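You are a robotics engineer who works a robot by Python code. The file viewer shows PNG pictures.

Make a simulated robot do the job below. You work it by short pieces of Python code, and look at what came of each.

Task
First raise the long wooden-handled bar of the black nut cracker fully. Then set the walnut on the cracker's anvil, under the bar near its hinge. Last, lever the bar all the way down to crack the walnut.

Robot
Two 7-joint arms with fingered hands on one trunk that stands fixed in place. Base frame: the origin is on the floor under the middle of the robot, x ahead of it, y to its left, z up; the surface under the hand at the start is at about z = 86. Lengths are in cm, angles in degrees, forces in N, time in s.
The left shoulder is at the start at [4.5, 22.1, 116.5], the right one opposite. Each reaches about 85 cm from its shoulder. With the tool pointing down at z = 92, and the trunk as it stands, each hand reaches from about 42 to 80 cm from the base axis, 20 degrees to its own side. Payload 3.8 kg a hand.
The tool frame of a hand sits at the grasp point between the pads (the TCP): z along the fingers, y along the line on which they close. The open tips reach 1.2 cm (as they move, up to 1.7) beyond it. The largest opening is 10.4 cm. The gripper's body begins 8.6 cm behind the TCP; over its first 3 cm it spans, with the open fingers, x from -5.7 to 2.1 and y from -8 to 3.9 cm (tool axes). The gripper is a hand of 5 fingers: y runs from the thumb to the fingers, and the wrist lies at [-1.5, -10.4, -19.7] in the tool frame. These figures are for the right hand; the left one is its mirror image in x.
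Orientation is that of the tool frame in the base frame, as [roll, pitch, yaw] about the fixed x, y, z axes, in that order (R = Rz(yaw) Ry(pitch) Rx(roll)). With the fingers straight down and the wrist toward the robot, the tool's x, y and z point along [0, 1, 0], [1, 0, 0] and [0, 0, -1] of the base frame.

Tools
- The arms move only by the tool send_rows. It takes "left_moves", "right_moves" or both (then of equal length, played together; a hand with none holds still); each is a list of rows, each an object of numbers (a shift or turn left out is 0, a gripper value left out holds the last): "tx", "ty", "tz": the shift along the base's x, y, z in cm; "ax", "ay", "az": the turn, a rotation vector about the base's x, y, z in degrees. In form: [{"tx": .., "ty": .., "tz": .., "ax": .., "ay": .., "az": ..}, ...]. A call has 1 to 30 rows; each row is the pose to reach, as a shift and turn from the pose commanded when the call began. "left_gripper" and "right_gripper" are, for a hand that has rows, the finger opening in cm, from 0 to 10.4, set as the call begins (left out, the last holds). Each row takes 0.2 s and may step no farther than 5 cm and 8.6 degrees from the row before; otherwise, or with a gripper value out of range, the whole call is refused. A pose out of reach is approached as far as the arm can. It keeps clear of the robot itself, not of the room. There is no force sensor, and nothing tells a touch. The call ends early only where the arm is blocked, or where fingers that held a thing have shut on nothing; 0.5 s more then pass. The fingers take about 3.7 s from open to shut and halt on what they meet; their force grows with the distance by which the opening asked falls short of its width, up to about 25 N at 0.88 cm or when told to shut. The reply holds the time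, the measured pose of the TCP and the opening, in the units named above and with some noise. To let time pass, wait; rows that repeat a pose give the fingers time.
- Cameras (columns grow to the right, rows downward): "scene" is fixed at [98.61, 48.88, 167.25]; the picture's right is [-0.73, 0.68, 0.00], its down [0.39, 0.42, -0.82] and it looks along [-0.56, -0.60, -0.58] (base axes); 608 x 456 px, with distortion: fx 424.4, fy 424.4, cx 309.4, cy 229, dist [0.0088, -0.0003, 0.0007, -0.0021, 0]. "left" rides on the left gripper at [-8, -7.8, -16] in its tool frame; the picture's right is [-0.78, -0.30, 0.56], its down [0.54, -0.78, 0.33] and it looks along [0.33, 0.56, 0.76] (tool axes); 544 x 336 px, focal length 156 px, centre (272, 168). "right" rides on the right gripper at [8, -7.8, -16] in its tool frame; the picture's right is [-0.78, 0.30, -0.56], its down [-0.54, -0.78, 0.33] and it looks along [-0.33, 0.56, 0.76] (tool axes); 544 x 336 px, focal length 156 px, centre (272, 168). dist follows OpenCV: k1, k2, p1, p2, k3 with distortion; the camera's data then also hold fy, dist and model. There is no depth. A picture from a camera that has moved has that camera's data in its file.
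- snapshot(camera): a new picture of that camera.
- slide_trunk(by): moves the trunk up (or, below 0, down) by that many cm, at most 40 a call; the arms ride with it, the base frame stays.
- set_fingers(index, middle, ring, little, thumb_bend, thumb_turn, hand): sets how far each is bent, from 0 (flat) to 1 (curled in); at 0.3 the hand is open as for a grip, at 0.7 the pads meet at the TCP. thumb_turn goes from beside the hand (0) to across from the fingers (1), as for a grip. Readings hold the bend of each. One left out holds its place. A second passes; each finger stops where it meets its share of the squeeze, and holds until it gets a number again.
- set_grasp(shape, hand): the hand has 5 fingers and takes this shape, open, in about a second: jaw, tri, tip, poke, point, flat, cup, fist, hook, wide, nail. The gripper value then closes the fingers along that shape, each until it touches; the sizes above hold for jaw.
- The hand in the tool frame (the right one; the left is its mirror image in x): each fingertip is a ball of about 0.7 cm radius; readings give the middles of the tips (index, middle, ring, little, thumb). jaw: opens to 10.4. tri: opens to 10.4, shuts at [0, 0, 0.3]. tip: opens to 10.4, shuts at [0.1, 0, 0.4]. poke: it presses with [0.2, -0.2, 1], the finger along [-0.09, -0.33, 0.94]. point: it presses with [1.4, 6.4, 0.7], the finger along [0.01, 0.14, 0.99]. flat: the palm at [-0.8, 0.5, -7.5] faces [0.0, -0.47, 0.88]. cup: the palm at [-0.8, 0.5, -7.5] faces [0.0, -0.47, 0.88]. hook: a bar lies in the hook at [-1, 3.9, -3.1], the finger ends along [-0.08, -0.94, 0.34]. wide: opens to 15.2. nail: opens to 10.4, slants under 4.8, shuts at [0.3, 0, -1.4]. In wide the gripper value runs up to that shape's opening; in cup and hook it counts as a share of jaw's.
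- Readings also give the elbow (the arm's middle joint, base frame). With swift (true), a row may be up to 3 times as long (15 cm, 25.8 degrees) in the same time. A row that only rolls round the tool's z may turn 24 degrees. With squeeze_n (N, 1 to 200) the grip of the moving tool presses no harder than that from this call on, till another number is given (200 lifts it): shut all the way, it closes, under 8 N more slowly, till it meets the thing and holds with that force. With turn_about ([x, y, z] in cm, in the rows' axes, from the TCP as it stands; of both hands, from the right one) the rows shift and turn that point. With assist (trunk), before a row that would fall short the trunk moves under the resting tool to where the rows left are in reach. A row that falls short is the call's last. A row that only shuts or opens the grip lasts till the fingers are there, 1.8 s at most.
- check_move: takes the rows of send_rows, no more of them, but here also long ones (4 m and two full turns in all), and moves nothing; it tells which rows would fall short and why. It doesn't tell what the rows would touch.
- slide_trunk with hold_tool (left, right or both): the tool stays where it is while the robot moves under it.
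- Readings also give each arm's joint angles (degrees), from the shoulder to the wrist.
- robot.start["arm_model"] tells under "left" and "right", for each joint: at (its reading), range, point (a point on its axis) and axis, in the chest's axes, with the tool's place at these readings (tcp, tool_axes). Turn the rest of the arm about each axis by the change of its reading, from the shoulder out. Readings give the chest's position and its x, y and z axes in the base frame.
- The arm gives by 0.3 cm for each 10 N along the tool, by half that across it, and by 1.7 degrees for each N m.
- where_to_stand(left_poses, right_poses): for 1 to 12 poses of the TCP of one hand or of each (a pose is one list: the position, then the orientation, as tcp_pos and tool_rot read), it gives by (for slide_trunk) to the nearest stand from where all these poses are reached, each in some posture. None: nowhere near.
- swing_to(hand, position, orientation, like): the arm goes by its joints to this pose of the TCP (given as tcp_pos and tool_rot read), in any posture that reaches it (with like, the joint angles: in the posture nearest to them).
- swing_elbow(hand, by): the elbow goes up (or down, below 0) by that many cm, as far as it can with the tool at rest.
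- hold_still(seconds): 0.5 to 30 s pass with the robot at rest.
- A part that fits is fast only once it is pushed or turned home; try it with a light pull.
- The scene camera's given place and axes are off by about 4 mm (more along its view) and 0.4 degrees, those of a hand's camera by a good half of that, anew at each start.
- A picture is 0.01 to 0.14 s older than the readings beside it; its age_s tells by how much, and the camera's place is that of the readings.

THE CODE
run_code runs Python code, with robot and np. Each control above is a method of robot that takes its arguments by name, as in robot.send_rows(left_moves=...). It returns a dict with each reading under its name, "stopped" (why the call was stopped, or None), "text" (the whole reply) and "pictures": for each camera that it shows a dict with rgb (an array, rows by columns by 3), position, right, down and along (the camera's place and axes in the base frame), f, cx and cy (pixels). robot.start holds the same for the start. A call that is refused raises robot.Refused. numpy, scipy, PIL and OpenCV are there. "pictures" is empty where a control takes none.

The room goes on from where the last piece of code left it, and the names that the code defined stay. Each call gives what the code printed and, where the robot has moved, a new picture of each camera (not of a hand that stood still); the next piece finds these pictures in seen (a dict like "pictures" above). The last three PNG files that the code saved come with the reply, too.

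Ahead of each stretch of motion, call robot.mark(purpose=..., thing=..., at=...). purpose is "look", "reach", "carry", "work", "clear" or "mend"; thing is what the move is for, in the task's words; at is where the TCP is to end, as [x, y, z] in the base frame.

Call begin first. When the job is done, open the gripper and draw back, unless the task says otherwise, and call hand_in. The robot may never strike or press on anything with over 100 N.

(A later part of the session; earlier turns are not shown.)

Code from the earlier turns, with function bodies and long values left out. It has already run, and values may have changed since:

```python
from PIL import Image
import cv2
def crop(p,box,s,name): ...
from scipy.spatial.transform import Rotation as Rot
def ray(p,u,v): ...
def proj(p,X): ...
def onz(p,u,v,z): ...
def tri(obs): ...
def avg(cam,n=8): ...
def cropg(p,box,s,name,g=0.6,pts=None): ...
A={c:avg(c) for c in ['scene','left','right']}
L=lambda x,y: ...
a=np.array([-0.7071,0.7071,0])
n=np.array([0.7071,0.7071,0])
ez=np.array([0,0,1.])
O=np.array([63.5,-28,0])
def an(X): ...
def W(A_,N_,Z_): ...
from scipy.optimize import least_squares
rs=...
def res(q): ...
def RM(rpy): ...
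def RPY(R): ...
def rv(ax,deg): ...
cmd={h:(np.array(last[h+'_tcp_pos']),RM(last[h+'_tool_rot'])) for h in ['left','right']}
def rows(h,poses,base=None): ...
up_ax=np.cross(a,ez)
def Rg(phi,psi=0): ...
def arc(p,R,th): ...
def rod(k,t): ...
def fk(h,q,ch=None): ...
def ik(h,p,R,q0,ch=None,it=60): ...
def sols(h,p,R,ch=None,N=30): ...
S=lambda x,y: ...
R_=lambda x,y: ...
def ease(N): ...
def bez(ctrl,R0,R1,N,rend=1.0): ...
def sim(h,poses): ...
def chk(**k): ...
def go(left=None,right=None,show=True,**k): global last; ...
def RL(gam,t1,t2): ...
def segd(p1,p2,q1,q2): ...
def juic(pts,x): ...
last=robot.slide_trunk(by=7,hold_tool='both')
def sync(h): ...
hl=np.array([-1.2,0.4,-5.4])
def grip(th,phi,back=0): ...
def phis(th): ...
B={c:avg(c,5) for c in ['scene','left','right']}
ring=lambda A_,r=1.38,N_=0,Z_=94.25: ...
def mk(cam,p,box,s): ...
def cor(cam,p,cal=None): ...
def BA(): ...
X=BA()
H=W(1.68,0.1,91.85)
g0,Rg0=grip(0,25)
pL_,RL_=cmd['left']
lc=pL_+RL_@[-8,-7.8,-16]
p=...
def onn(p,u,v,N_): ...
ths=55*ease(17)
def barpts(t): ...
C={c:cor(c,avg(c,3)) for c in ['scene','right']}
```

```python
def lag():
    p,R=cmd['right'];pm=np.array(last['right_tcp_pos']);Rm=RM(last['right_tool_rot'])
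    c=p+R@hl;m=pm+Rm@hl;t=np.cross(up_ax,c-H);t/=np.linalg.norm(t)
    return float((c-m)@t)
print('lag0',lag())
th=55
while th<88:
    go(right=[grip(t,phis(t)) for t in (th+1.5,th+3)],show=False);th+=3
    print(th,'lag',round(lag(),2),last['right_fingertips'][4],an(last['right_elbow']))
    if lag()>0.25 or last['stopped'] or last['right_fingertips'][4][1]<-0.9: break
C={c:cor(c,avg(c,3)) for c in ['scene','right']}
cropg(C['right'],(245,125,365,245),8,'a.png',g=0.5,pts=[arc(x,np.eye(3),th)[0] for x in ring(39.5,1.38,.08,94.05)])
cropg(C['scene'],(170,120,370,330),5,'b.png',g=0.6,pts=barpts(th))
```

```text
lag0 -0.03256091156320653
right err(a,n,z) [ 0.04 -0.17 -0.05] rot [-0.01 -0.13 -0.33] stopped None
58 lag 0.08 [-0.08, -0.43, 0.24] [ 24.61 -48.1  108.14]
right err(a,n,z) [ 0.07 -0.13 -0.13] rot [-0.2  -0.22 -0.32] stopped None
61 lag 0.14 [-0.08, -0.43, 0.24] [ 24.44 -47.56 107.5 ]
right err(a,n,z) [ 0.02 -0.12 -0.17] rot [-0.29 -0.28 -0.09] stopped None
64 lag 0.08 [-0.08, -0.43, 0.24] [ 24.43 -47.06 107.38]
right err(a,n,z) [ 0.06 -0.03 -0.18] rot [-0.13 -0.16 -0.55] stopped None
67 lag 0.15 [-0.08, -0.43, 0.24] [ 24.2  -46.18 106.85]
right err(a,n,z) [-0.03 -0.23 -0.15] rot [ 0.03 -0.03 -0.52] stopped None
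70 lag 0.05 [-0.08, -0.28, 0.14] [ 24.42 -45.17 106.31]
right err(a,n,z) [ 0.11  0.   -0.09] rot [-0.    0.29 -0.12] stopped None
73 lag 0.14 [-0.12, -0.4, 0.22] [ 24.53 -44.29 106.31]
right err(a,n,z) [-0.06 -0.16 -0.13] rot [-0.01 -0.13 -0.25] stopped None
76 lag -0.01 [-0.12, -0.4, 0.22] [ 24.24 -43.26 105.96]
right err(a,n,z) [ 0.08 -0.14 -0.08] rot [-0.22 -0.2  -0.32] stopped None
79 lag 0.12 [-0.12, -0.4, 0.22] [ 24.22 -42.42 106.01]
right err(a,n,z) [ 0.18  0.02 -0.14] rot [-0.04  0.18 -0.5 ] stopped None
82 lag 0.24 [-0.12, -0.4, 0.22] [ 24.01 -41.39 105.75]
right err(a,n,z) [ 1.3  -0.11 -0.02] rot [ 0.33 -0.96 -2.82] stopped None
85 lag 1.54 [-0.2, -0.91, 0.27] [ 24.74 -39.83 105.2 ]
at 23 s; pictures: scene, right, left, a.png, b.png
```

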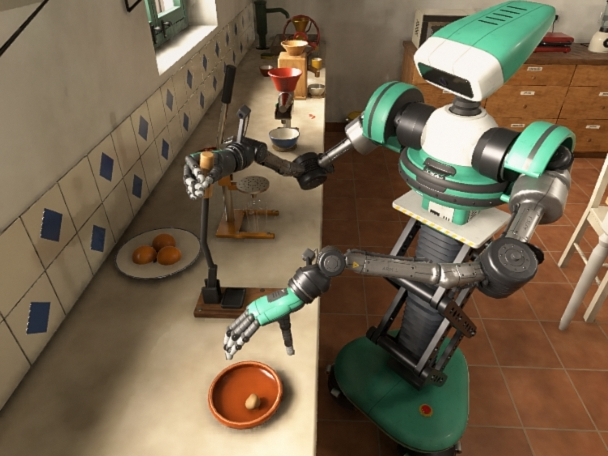

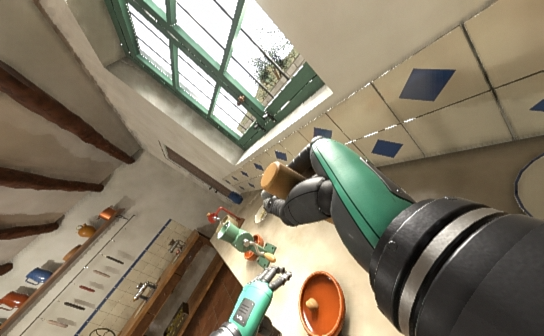

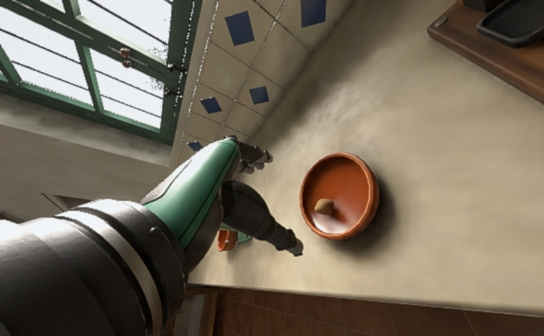

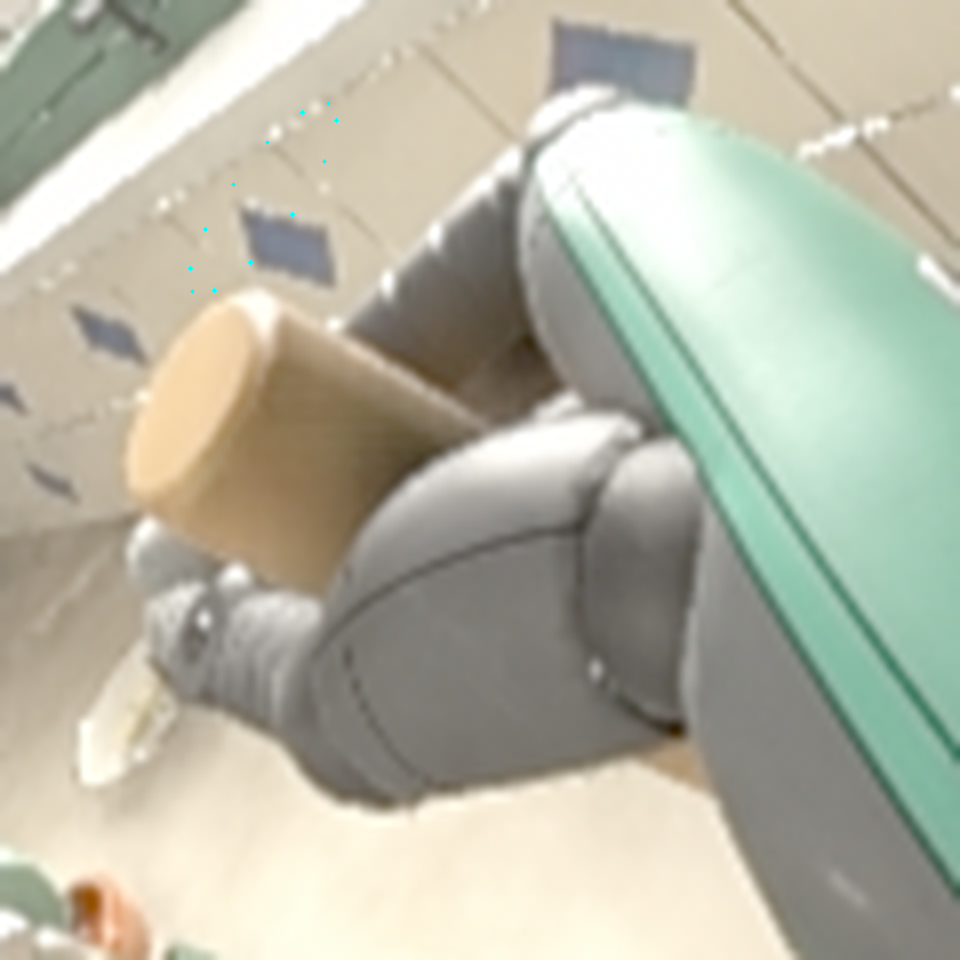

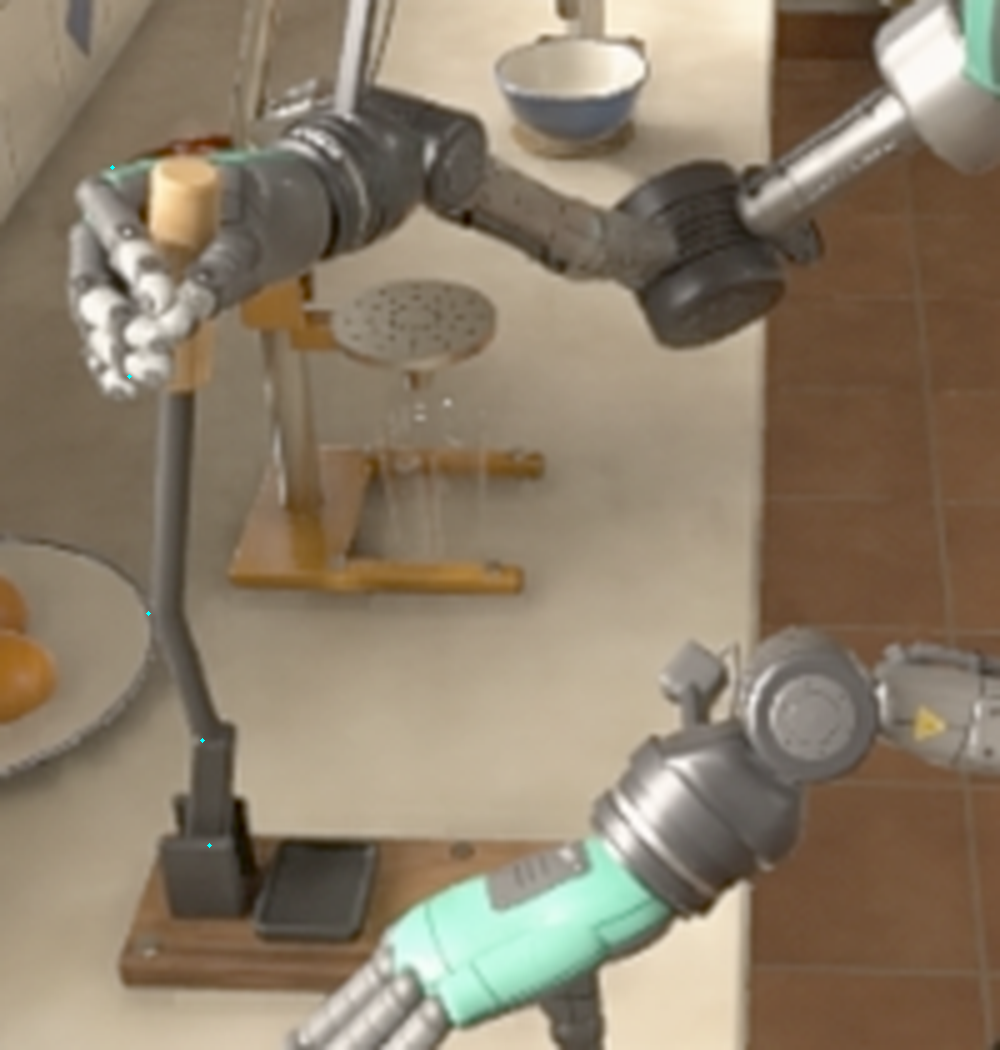

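```python
th=81.6
go(right=[grip(t,phis(t)) for t in (83.3,th)],show=False);print(lag())
robot.mark(purpose='reach',thing='walnut',at=[float(x) for x in W(16.25,28.83,88.0)])
last=robot.set_grasp(shape='tri',hand='left');print(last['text'])
D0={c:avg(c,6) for c in ['scene','right','left']};D={c:cor(c,D0[c]) for c in D0}
nut=X['nut']
cropg(D['right'],(215,236,365,336),7,'a.png',g=0.8,pts=[nut])
cropg(D['scene'],(170,140,350,430),4,'b.png',g=0.6,pts=barpts(80)+[nut])
cropg(D['left'],(210,125,390,265),6,'c.png',g=0.6,pts=[nut])
```

```text
right err(a,n,z) [ 0.02  0.01 -0.07] rot [ 0.09  0.05 -0.43] stopped None
0.0684033526998938
clock: 25.0
left_tcp_pos: [69.12, 3.02, 100.24]
left_tool_rot: [167.2, -19.6, 59.0]
left_gripper_width: 10.2
left_shape: tri
left_bend: [0.31, 0.3, 0.92, 0.91, 0.3, 0.97]
left_fingertips: [[-0.93, 5.84, 0.33], [0.95, 5.83, 0.43], [2.53, -0.77, -5.11], [3.73, -0.87, -5.35], [-0.02, -5.88, 0.19]]
left_joint angles: [72.2, 17.9, -68.2, 69.1, 34.8, -52.2, 15.3]
left_elbow: [29.9, 28.3, 114.21]
right_tcp_pos: [62.7, -19.86, 125.48]
right_tool_rot: [105.1, -81.6, 134.6]
right_gripper_width: 0.01
right_shape: jaw
right_bend: [0.71, 0.71, 0.72, 0.66, 0.7, 1.0]
right_fingertips: [[0.5, -0.1, 0.27], [-1.12, 0.01, 0.42], [-2.67, -0.04, 0.02], [-4.32, 1.52, -1.35], [-0.2, -0.67, 0.27]]
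right_joint angles: [35.4, 40.2, -11.3, 105.3, -128.1, 31.7, -98.3]
right_elbow: [17.0, -40.59, 106.1]
trunk travel left (down, up): [-31.2, 14.5]
chest position: [-1.39, -0.03, 123.94]
chest axes: [[0.9984, 0.0, -0.057], [0.0, 1.0, -0.0001], [0.057, 0.0001, 0.9984]]
at 25 s; pictures: scene, right, left, a.png, b.png, c.png
```

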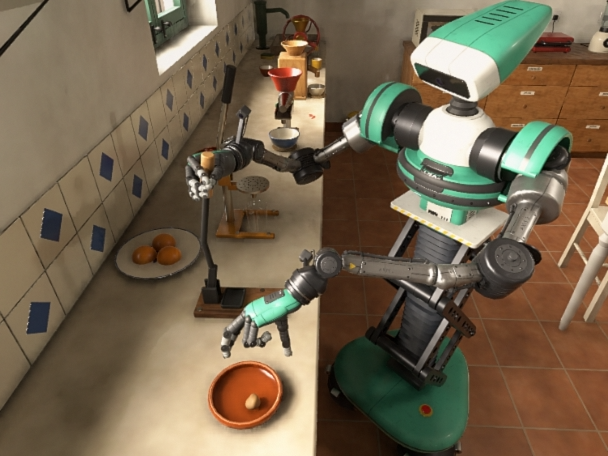

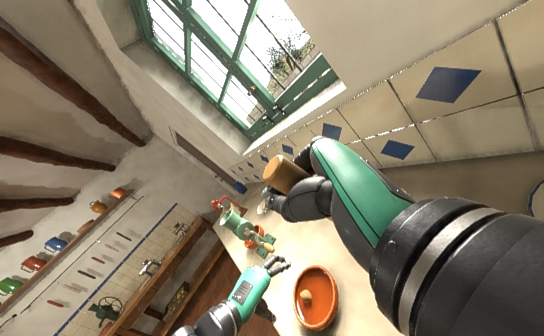

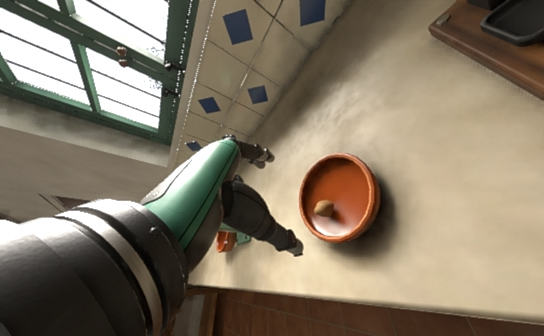

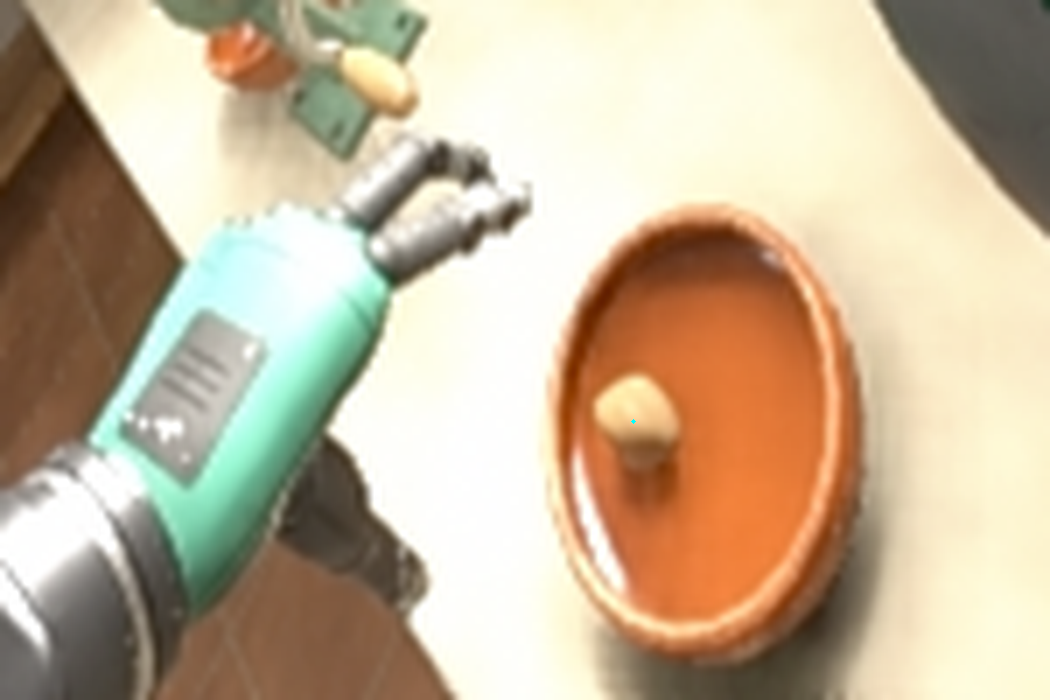

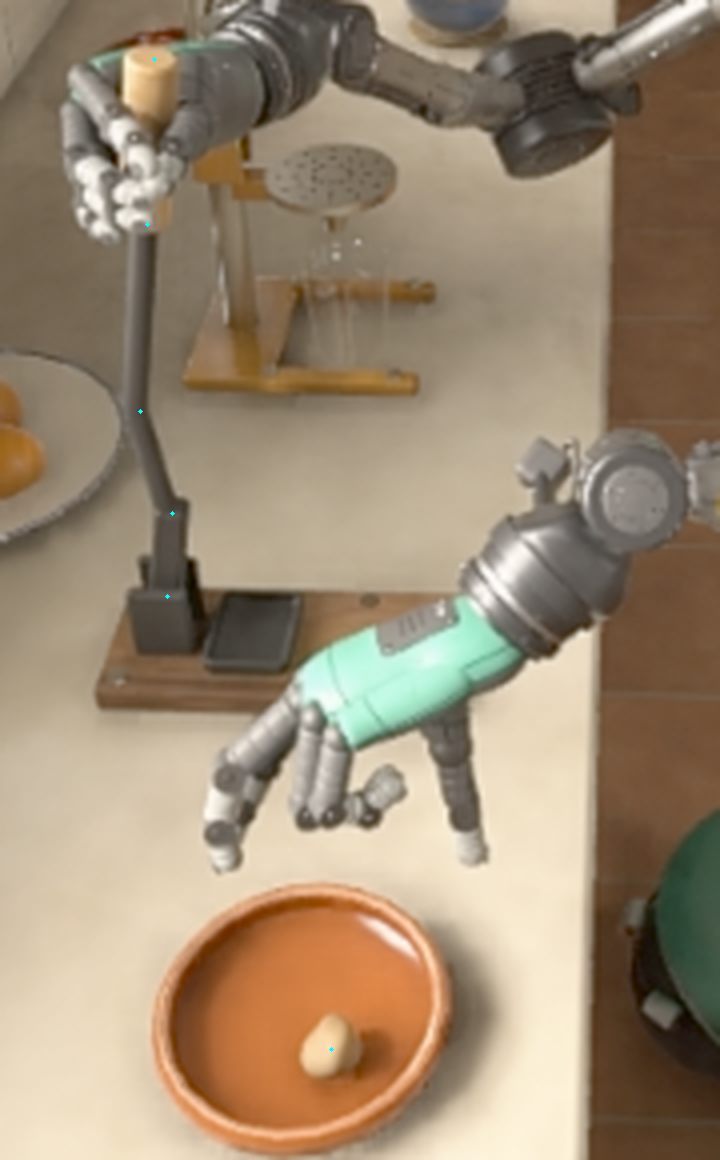

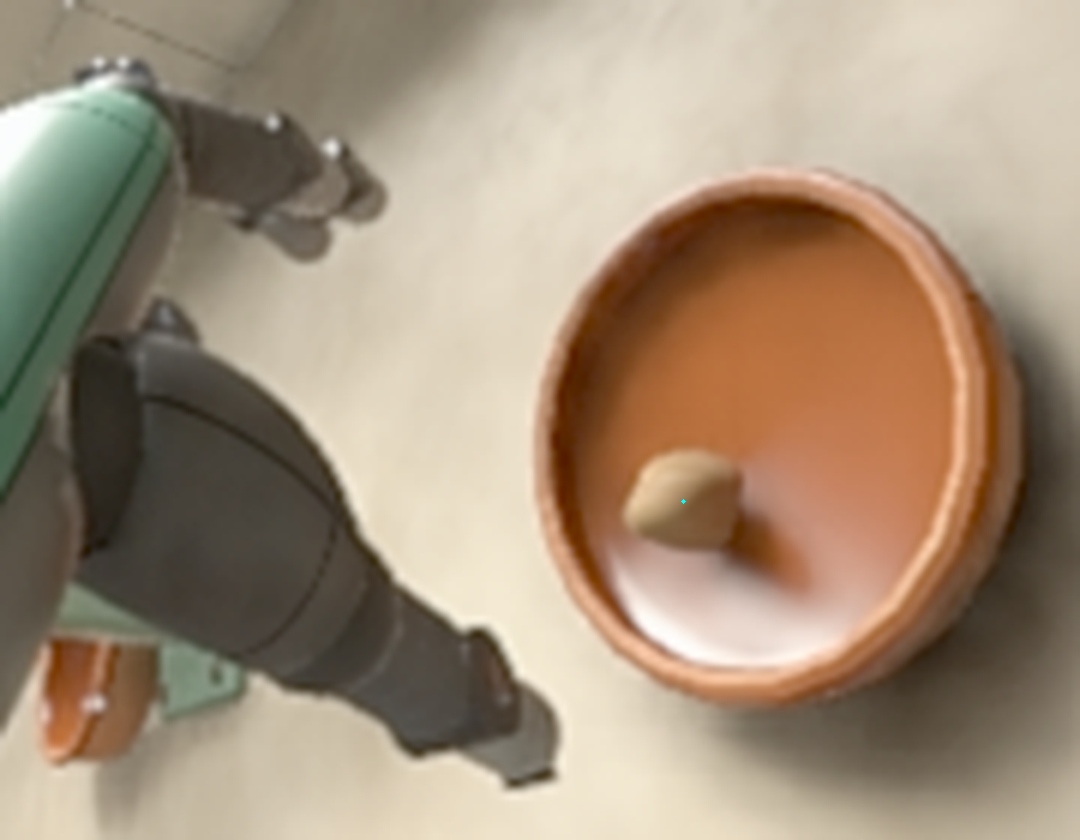

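```python
OUT=[(cor('left',B['left']),(290,145),9,[(213,585),(230,540),(260,507),(310,492),(360,500),(388,530),(388,570),(378,620),(345,643),(300,640),(260,628),(225,610)]),
(cor('scene',A['scene']),(238,386),24,[(370,175),(450,210),(500,290),(538,390),(510,480),(400,540),(300,562),(210,530),(165,430),(195,340),(280,240)]),
(cor('left',A['left']),(325,170),24,[(238,328),(290,270),(345,250),(410,280),(468,335),(420,390),(350,415),(285,385)]),
(cor('right',A['right']),(146,124),24,[(300,198),(400,230),(435,310),(385,412),(300,385),(228,320),(245,235)]),
(D['right'],(215,236),7,[(595,410),(610,380),(640,374),(670,395),(681,430),(665,460),(638,470),(612,448)])]
def res(v):
    out=[];M=np.diag(1/v[[3,4,4]])@Rot.from_euler('ZY',v[5:7],degrees=True).as_matrix().T
    for i,(p,b,s,l) in enumerate(OUT):
        off=v[7+2*i:9+2*i];out+=list(off*0.15)
        for x,y in l:
            o,d=ray(p,b[0]+x/s+off[0],b[1]+y/s+off[1]);o=M@(o-v[:3]);d=M@d;d/=np.linalg.norm(d)
            out.append((np.linalg.norm(np.cross(o,d))-1)*1.5)
    return out
s=least_squares(res,np.r_[nut,1.9,1.4,35,0,np.zeros(10)]);print(an(s.x[:3]),s.x[3:],np.std(s.fun))
g=np.arange(-2.5,2.5,0.08);V=np.stack(np.meshgrid(g,g,g,indexing='ij'),-1).reshape(-1,3);Xw=s.x[:3]+V@np.stack([a,n,ez])
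ok=np.ones(len(V),bool)
for i,(p,b,sc,l) in enumerate(OUT):
    m=np.zeros((1200,1200),np.uint8);cv2.fillPoly(m,[np.array(l)],1)
    uv=np.clip(((proj(p,Xw)-b-s.x[7+2*i:9+2*i])*sc).astype(int),0,1199);ok&=m[uv[:,1],uv[:,0]]>0
K=ok.reshape(len(g),len(g),len(g));print(V[ok].min(0),V[ok].max(0),V[ok].mean(0))
im=np.hstack([K.sum(2),K.sum(0).T[::-1],K.sum(1).T[::-1]]);im=np.where(im>0,60+im*3.5,0).astype(np.uint8)
Image.fromarray(im).resize((im.shape[1]*6,im.shape[0]*6),Image.NEAREST).save('a.png')
cropg(D['scene'],(196,256,256,316),16,'b.png',g=0.45,pts=[W(7.03,.07,88.8)])
cropg(D['left'],(464,0,544,60),13,'c.png',g=0.45,pts=[W(7.03,.07,88.8)])
rl2=[(290+x/9,145+y/9) for x,y in [(450,90),(620,175),(725,370),(715,560),(620,725),(440,835),(290,815),(150,700),(92,480),(140,290),(280,140)]]
def res(q):
    return [np.linalg.norm(onz(p,u,v,q[2])[:2]-q[:2])-q[3] for p,l in [(cor('scene',A['scene']),rs),(cor('left',B['left']),rl2)] for u,v in l]
s2=least_squares(res,[72,0,90,7]);print('bowl',s2.x,an(s2.x[:3]),np.std(s2.fun))
```

```text
[16.2  28.86 87.69] [  1.88   1.48  79.22 -60.23  -0.28  -0.2   -0.22   0.42   0.45   0.42
  -0.02   0.79  -0.58   0.13] 0.10135593603451429
[-1.46 -1.7  -2.5 ] [1.42 1.66 2.46] [-0.01 -0.02 -0.02]
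bowl [72.24  1.15 88.37  7.1 ] [14.44 26.79 88.37] 0.06706180411792699
at 25 s; pictures: a.png, b.png, c.png
```

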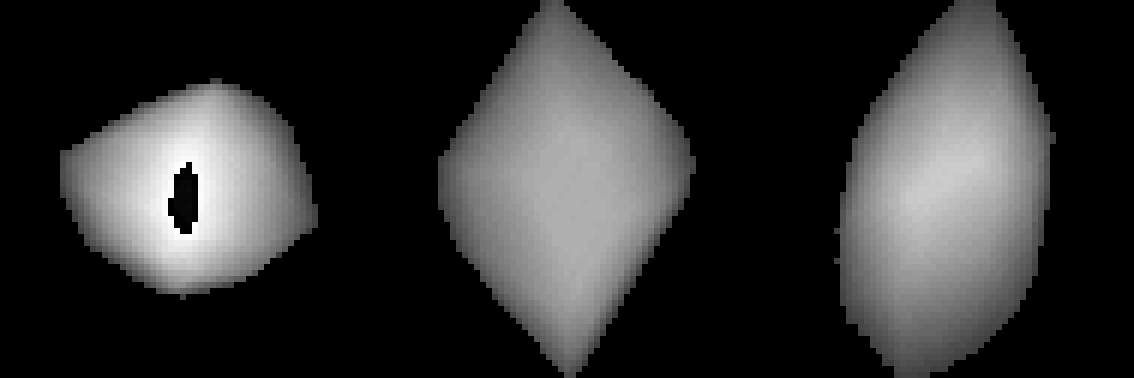

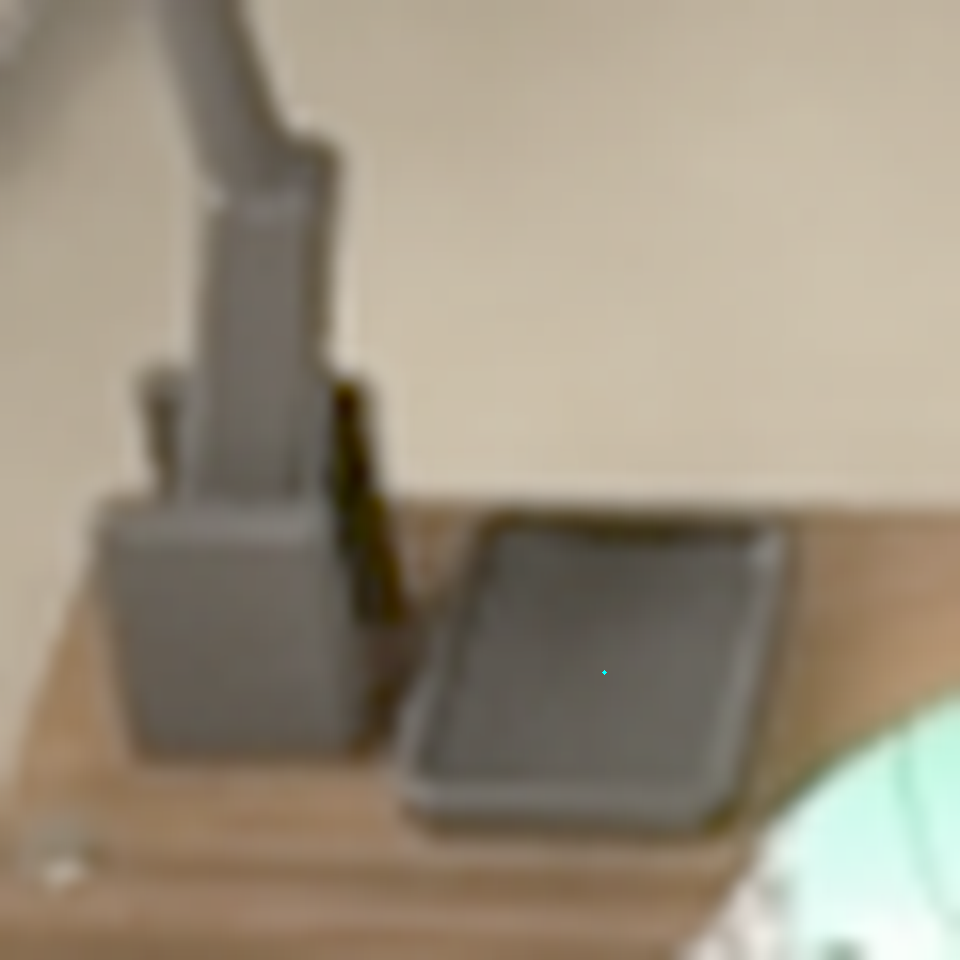

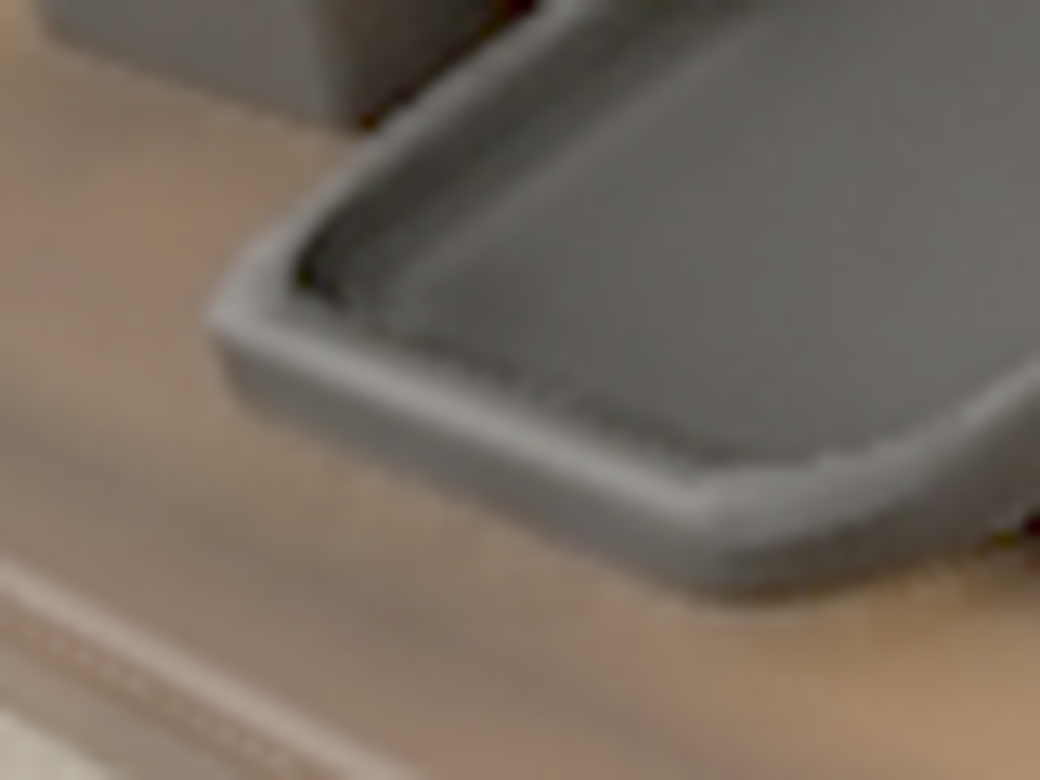

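```python
f=lambda x,y:(D['left'],464+x/13,y/13)
def ona(p,u,v,A_):
    o,d=ray(p,u,v);return o+d*(A_-(o-O)@a)/(d@a)
b=an(onz(*f(980,525),88.15));print('outer near bottom',b,'top',an(ona(*f(930,455),b[0])))
b=an(onz(*f(480,515),88.15));print('outer left bottom',b,'top',an(onn(*f(480,440),b[1])))
t=an(onz(*f(430,125),89.25));print('inner far top',t,'bottom',an(ona(*f(520,180),t[0])),'outer',an(onz(*f(400,118),89.25)))
print('inner near',an(onz(*f(930,415),89.25)),'inner left',an(onz(*f(500,395),89.25)))
nut=W(16.22,28.85,87.7)
Rp=RL(5,6,32);Pp=nut+0.1*ez-Rp@[0,0.1,0.38]
Rq=RL(-50,6,32);nq=W(7.03,0.08,90.0);Pq=nq+0.1*ez-Rq@[0,0.1,0.38]
cmd['left']=(np.array([69.15,2.99,100.33]),RM([167.33,-19.68,59.0]))
p1=bez([cmd['left'][0],Pp-Rp[:,2]*5,Pp],cmd['left'][1],Rp,12,0.85)
p2=bez([Pp,Pp+ez*10,Pq+ez*9+a*4+n*1,Pq+ez*2+a*0.5],Rp,Rq,16,0.9)
sim('left',p1+p2+[(Pq,Rq)]);chk(left=p1+p2+[(Pq,Rq)])
```

```text
outer near bottom [ 9.49  2.36 88.15] top [ 9.49  2.54 89.11]
outer left bottom [ 7.01  3.17 88.15] top [ 7.15  3.17 89.05]
inner far top [ 4.43  1.9  89.25] bottom [ 4.43  1.54 88.15] outer [ 4.17  1.91 89.25]
inner near [ 9.32  2.44 89.25] inner left [ 7.08  3.01 89.25]
[ 18.  26. 100.] [ 72.  17. -69.  68.  34. -52.  15.] 0.0 el [ 64.  16. 114.] wr [ 31.  18. 116.] 54.7
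[18. 26. 99.] [ 72.  17. -69.  67.  34. -51.  15.] 0.0 el [ 63.  16. 114.] wr [ 31.  18. 115.] 55.0
[17. 26. 98.] [ 71.  16. -70.  65.  32. -50.  15.] 0.0 el [ 63.  15. 114.] wr [ 30.  18. 114.] 55.5
[17. 26. 96.] [ 71.  14. -71.  63.  31. -49.  14.] 0.0 el [ 63.  15. 113.] wr [ 30.  18. 113.] 56.0
[17. 26. 95.] [ 70.  13. -72.  60.  30. -47.  14.] 0.0 el [ 62.  14. 113.] wr [ 29.  18. 111.] 56.7
[17. 27. 93.] [ 70.  11. -73.  57.  28. -45.  13.] 0.0 el [ 61.  14. 113.] wr [ 29.  17. 110.] 57.3
[17. 27. 92.] [ 69.  10. -74.  54.  27. -44.  13.] 0.0 el [ 61.  13. 113.] wr [ 28.  17. 108.] 58.0
[17. 27. 91.] [ 69.   8. -75.  50.  26. -42.  12.] 0.0 el [ 60.  12. 112.] wr [ 28.  18. 107.] 58.7
[16. 28. 90.] [ 69.   6. -76.  47.  26. -40.  11.] 0.0 el [ 60.  12. 112.] wr [ 28.  18. 106.] 59.3
[16. 28. 89.] [ 69.   5. -76.  44.  26. -39.  11.] 0.0 el [ 59.  11. 112.] wr [ 28.  18. 105.] 59.7
[16. 28. 88.] [ 69.   4. -76.  42.  26. -37.  10.] 0.0 el [ 59.  11. 112.] wr [ 28.  18. 105.] 60.1
[16. 29. 88.] [ 69.   4. -76.  40.  26. -36.  10.] 0.0 el [ 59.  11. 112.] wr [ 28.  18. 104.] 60.3
[16. 29. 89.] [ 69.   5. -76.  43.  28. -37.   8.] 0.0 el [ 59.  11. 112.] wr [ 28.  19. 105.] 59.9
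[16. 28. 90.] [ 70.   7. -76.  46.  30. -37.   4.] 0.0 el [ 60.  12. 113.] wr [ 28.  19. 106.] 59.4
[16. 28. 91.] [ 70.   9. -76.  50.  34. -38.   1.] 0.0 el [ 61.  13. 113.] wr [ 29.  19. 108.] 58.7
[16. 26. 93.] [ 71.  11. -76.  54.  37. -38.  -3.] 0.0 el [ 61.  14. 113.] wr [ 29.  18. 109.] 57.9
[15. 24. 94.] [ 72.  13. -76.  59.  41. -39.  -7.] 0.0 el [ 62.  14. 114.] wr [ 29.  17. 110.] 57.0
[15. 22. 95.] [ 72.  13. -77.  63.  44. -40. -10.] 0.0 el [ 62.  14. 114.] wr [ 29.  16. 112.] 56.1
[14. 18. 96.] [ 73.  13. -77.  66.  47. -40. -14.] 0.0 el [ 62.  14. 114.] wr [ 29.  14. 112.] 55.3
[13. 15. 97.] [ 73.  12. -78.  68.  49. -40. -17.] 0.0 el [ 61.  14. 114.] wr [ 28.  12. 113.] 54.8
[12. 11. 97.] [ 73.  10. -78.  68.  52. -39. -21.] 0.0 el [ 60.  13. 114.] wr [ 28.   9. 113.] 54.7
[12.  8. 97.] [ 73.   7. -79.  67.  56. -38. -26.] 0.0 el [ 59.  12. 114.] wr [ 27.   8. 113.] 55.0
[11.  5. 96.] [ 73.   4. -80.  65.  61. -37. -32.] 0.0 el [ 58.  11. 114.] wr [ 26.   6. 112.] 55.5
[10.  3. 95.] [ 73.   1. -80.  61.  66. -36. -40.] 0.0 el [ 57.  10. 114.] wr [ 25.   5. 112.] 56.4
[ 9.  1. 95.] [ 72.  -2. -80.  57.  72. -35. -49.] 0.0 el [ 57.   9. 114.] wr [ 24.   5. 111.] 57.3
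[ 8.  1. 94.] [ 71.  -4. -79.  54.  74. -34. -53.] 0.0 el [ 56.   8. 113.] wr [ 23.   4. 110.] 58.0
[ 8.  0. 93.] [ 71.  -6. -79.  51.  75. -34. -54.] 0.0 el [ 55.   7. 113.] wr [ 23.   4. 109.] 58.5
[ 8.  0. 92.] [ 70.  -7. -79.  49.  75. -33. -56.] 0.0 el [ 55.   7. 113.] wr [ 23.   4. 109.] 58.9
[ 7.  0. 90.] [ 68. -10. -79.  43.  78. -32. -62.] 0.0 el [ 55.   5. 112.] wr [ 22.   3. 107.] 59.9
every row is in reach
left fingertips at the last pose, as now bent (base frame): [[57.2, -28.6, 90.2], [58.8, -28.7, 91.1], [57.9, -21.4, 95.9], [58.7, -21.2, 96.8], [58.9, -17.0, 89.5]]
at 25 s; pictures: scene
```

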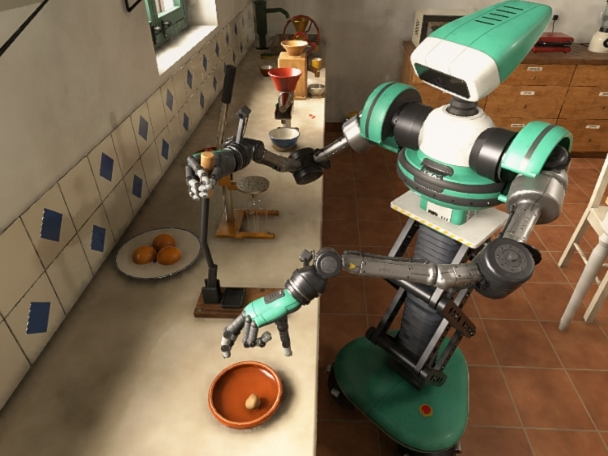

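```python
robot.mark(purpose='reach',thing='walnut',at=[float(x) for x in Pp])
go(left=p1,left_gripper=4.8,show=False);print(last['left_fingertips'],last['left_gripper_width'])
def tips(h): return np.array(last[h+'_tcp_pos'])+np.array(last[h+'_fingertips'])@RM(last[h+'_tool_rot']).T
print([an(t) for t in tips('left')[[0,1,4]]])
def look(X,pts=None,n_=4,w=(40,35,50),g=0.65):
    global E,E0
    E0={c:avg(c,n_) for c in ['scene','right','left']};E={c:cor(c,E0[c]) for c in E0}
    for c,nm,r in zip(E,'abc',w):
        u,v=proj(E[c],X)[0].round().astype(int);hh,ww=E[c]['rgb'].shape[:2]
        u=int(np.clip(u,r,ww-r));v=int(np.clip(v,r,hh-r));s=int(450/r)
        print(c,(u-r,v-r),s);cropg(E[c],(u-r,v-r,u+r,v+r),s,nm+'.png',g=g,pts=pts)
look(nut,list(tips('left')[[0,1,4]])+[nut])
```

```text
left err(a,n,z) [ 0.02 -0.16  0.08] rot [-0.38 -0.18  0.23] stopped None
[[-0.88, 3.1, 0.42], [0.86, 3.09, 0.35], [2.44, -0.68, -5.42], [3.59, -0.76, -6.09], [0.11, -3.22, 0.29]] 4.79
[array([13.15, 28.24, 87.72]), array([13.4 , 29.67, 88.69]), array([19.54, 28.43, 87.64])]
scene (213, 362) 11
right (271, 261) 12
left (230, 148) 9
at 28 s; pictures: scene, left, a.png, b.png, c.png
```

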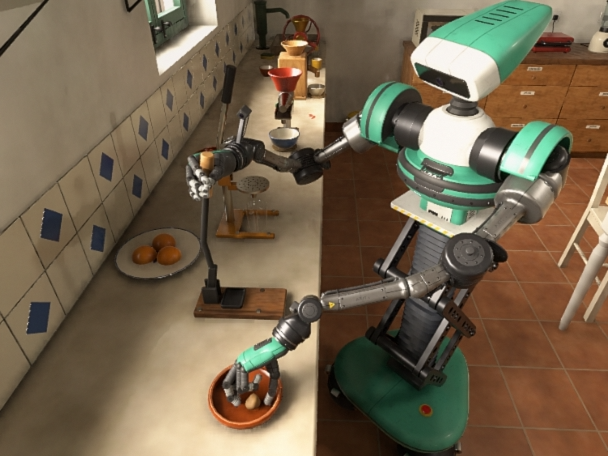

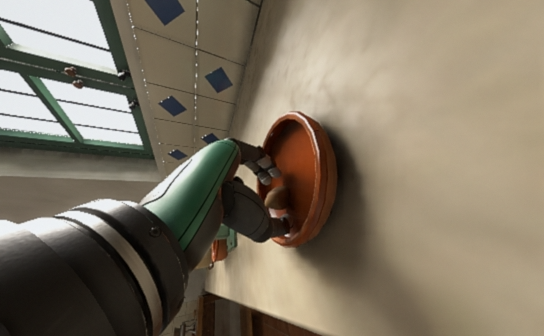

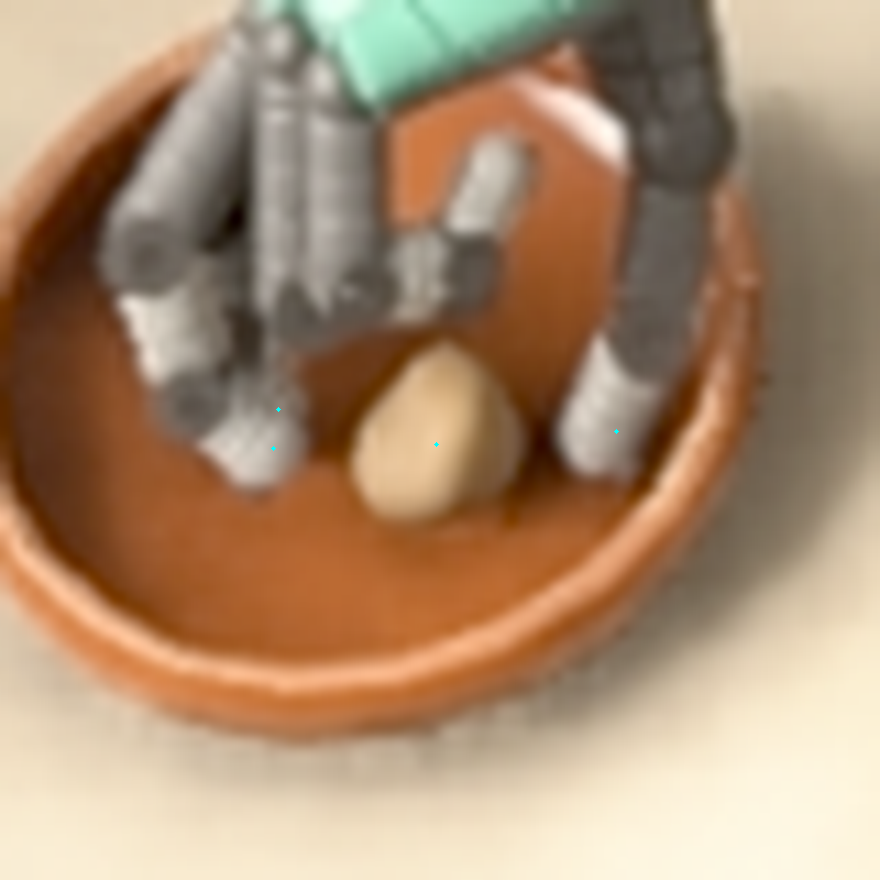

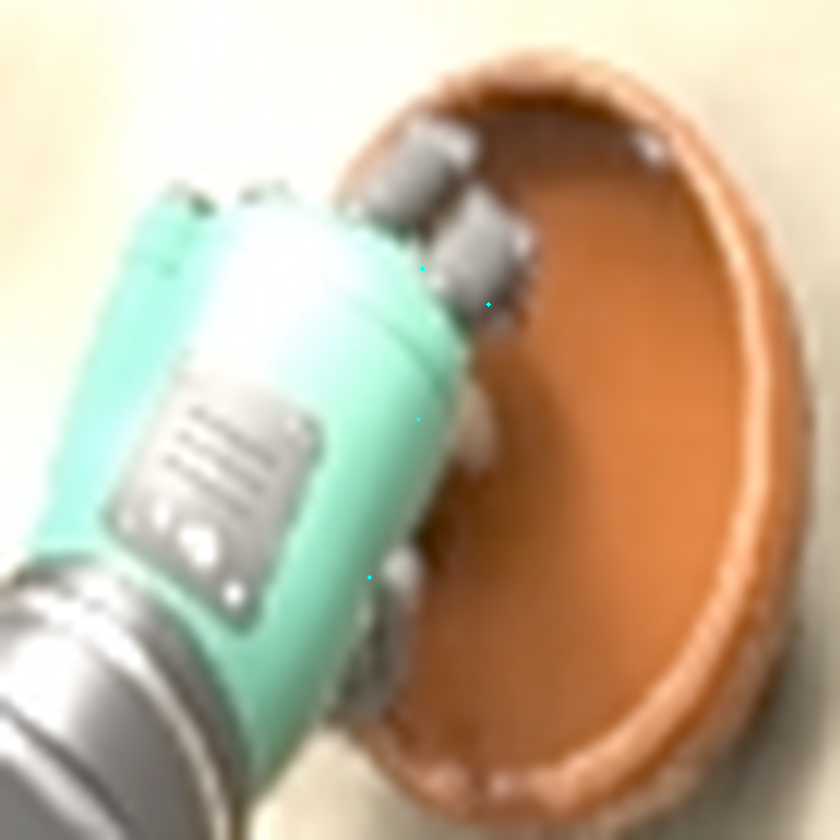

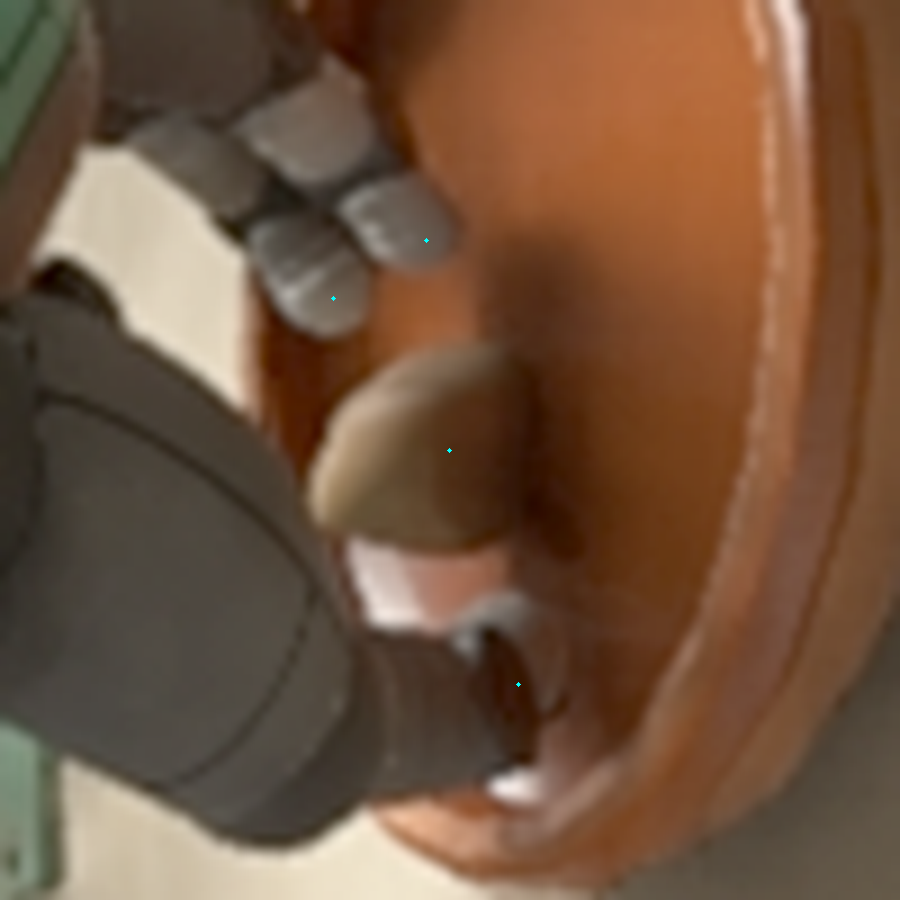

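```python
OUT.append((E['left'],(230,148),9,[(310,490),(325,425),(370,380),(440,348),(500,343),(530,380),(532,450),(515,530),(450,552),(380,542),(325,525)]))
print(an(tri([(E['left'],230+428/9,148+455/9),(E['scene'],213+437/11,362+436/11),(cor('left',B['left']),290+308/9,145+568/9)])[0]))
go(left=[p1[-1]],left_gripper=0,squeeze_n=8,show=False);print(last['left_fingertips'],last['left_gripper_width'])
look(nut,list(tips('left')[[0,1,4]])+[nut])
```

```text
[16.3  28.78 87.93]
left err(a,n,z) [-0.03 -0.16  0.12] rot [-0.56 -0.26  0.33] stopped None
[[-0.92, 1.76, 0.38], [0.94, 1.67, 0.32], [2.53, -0.69, -6.03], [3.57, -0.69, -6.6], [0.05, -2.15, 0.21]] 2.25
scene (213, 362) 11
right (271, 261) 12
left (230, 147) 9
at 30 s; pictures: scene, left, a.png, b.png, c.png
```

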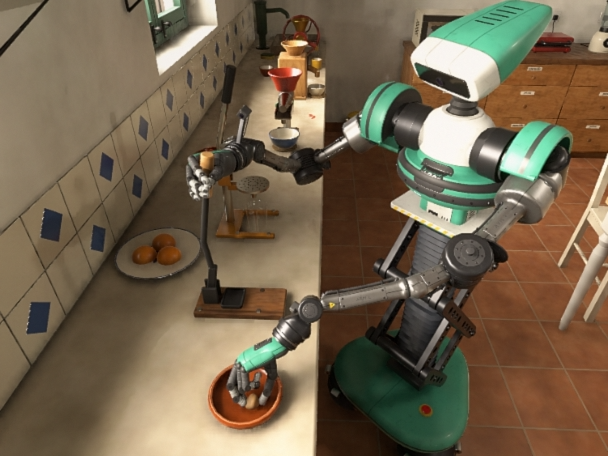

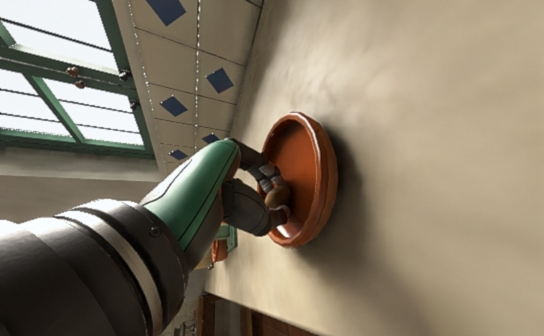

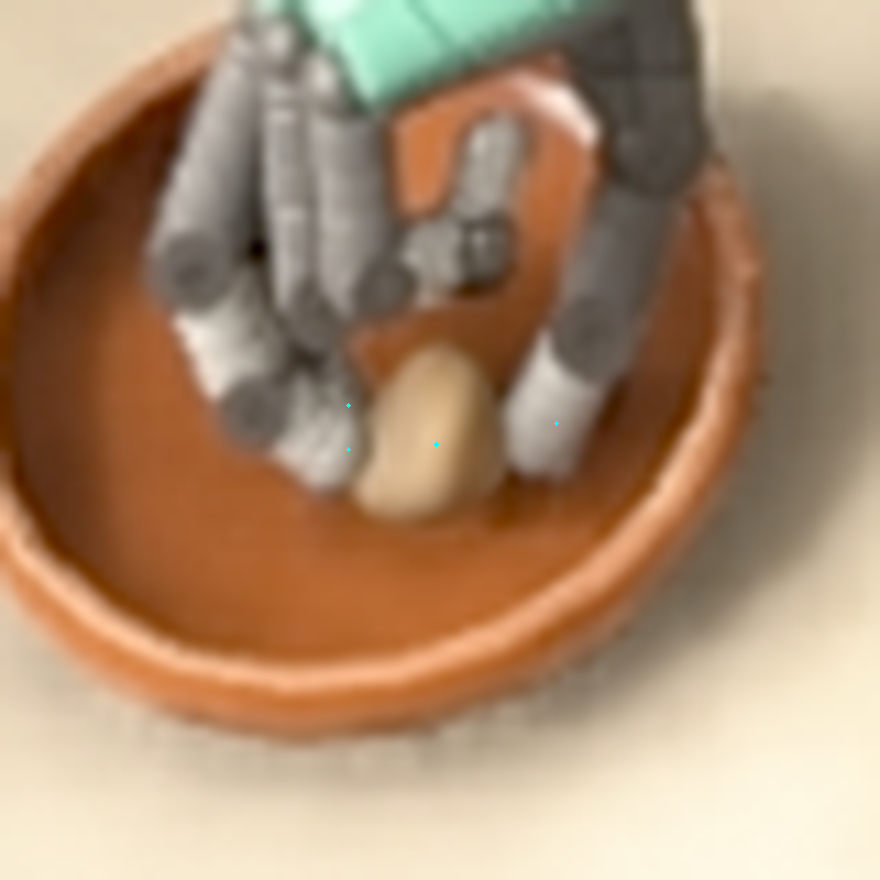

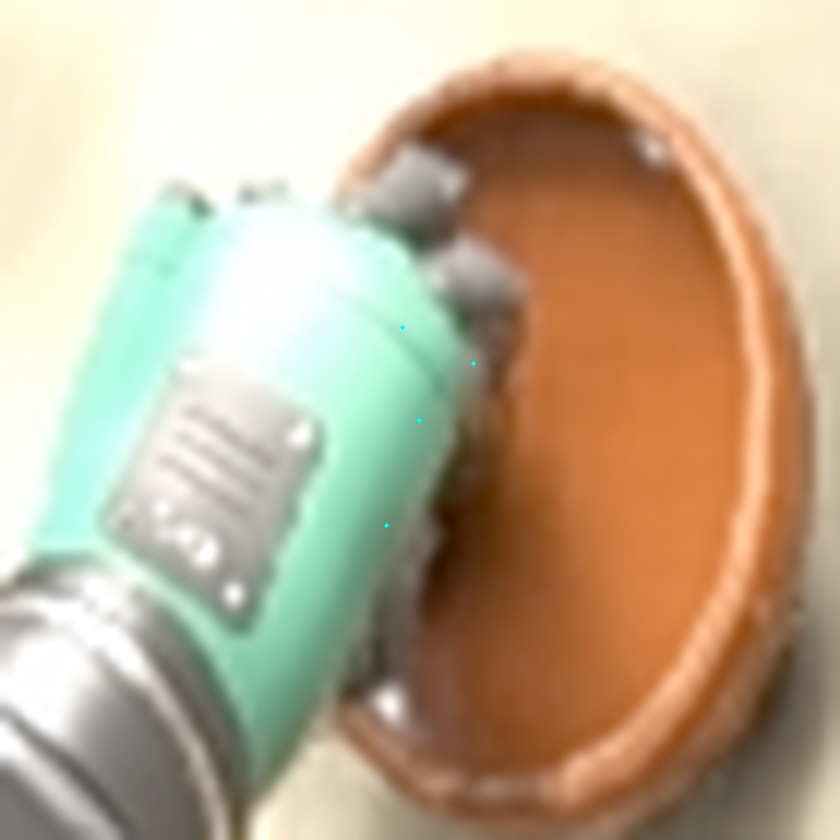

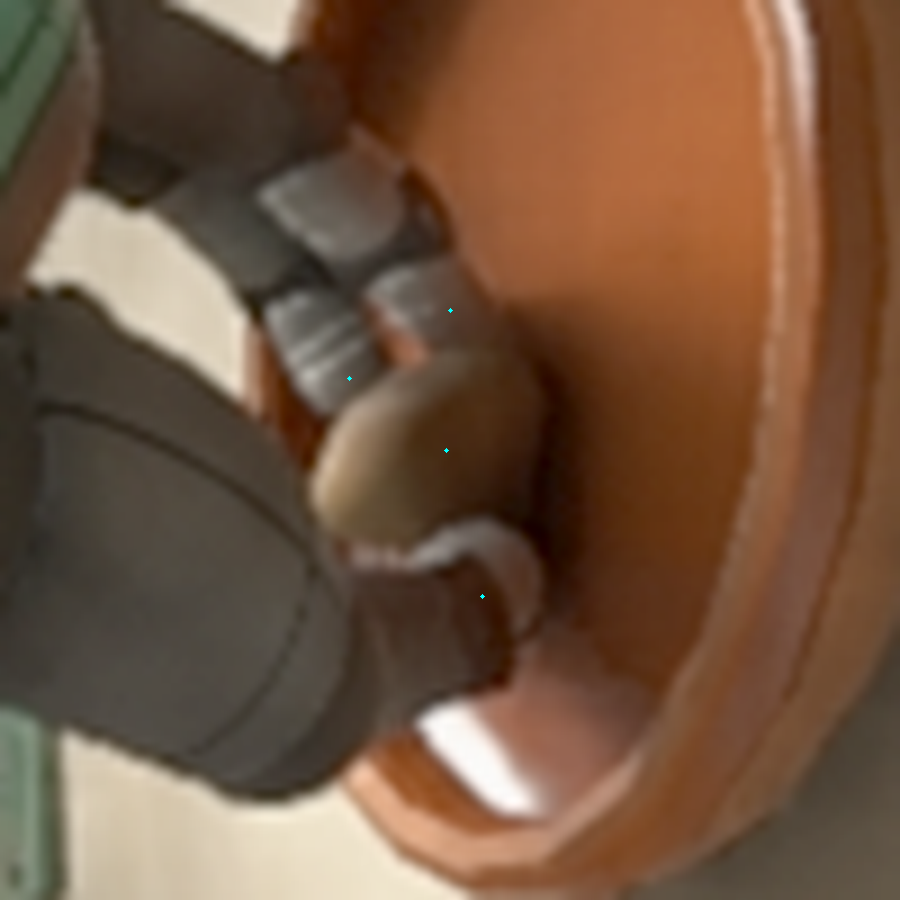

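```python
pm=np.array(last['left_tcp_pos']);Rm=RM(last['left_tool_rot'])
nt=Rm.T@(W(16.2,28.78,87.9)-pm);print('nut in tool',nt)
nq=W(6.87,0.08,89.75);Pq=nq-Rq@nt
p2=bez([Pp,Pp+ez*10,Pq+ez*9+a*4+n*1,Pq+ez*2+a*0.3],Rp,Rq,16,0.9)
robot.mark(purpose='carry',thing='walnut',at=[float(x) for x in Pq])
go(left=p2,show=False);print(last['left_fingertips'],last['left_gripper_width'])
def nutw(): return np.array(last['left_tcp_pos'])+RM(last['left_tool_rot'])@nt
rim=[W(A_,N_,89.15) for A_ in (4.45,9.3) for N_ in (-2.9,3.05)]
look(nutw(),list(tips('left')[[0,1,4]])+[nutw()]+rim,w=(40,35,64),g=0.5)
```

```text
nut in tool [0.06 0.09 0.44]
left err(a,n,z) [ 0.16 -0.06 -0.08] rot [-0.11  0.11  0.19] stopped None
[[-0.92, 1.76, 0.38], [0.81, 1.69, 0.3], [2.51, -0.37, -6.45], [3.7, -0.59, -7.01], [0.01, -2.05, 0.34]] 2.32
scene (194, 250) 11
right (403, 266) 12
left (215, 134) 7
at 34 s; pictures: scene, left, a.png, b.png, c.png
```

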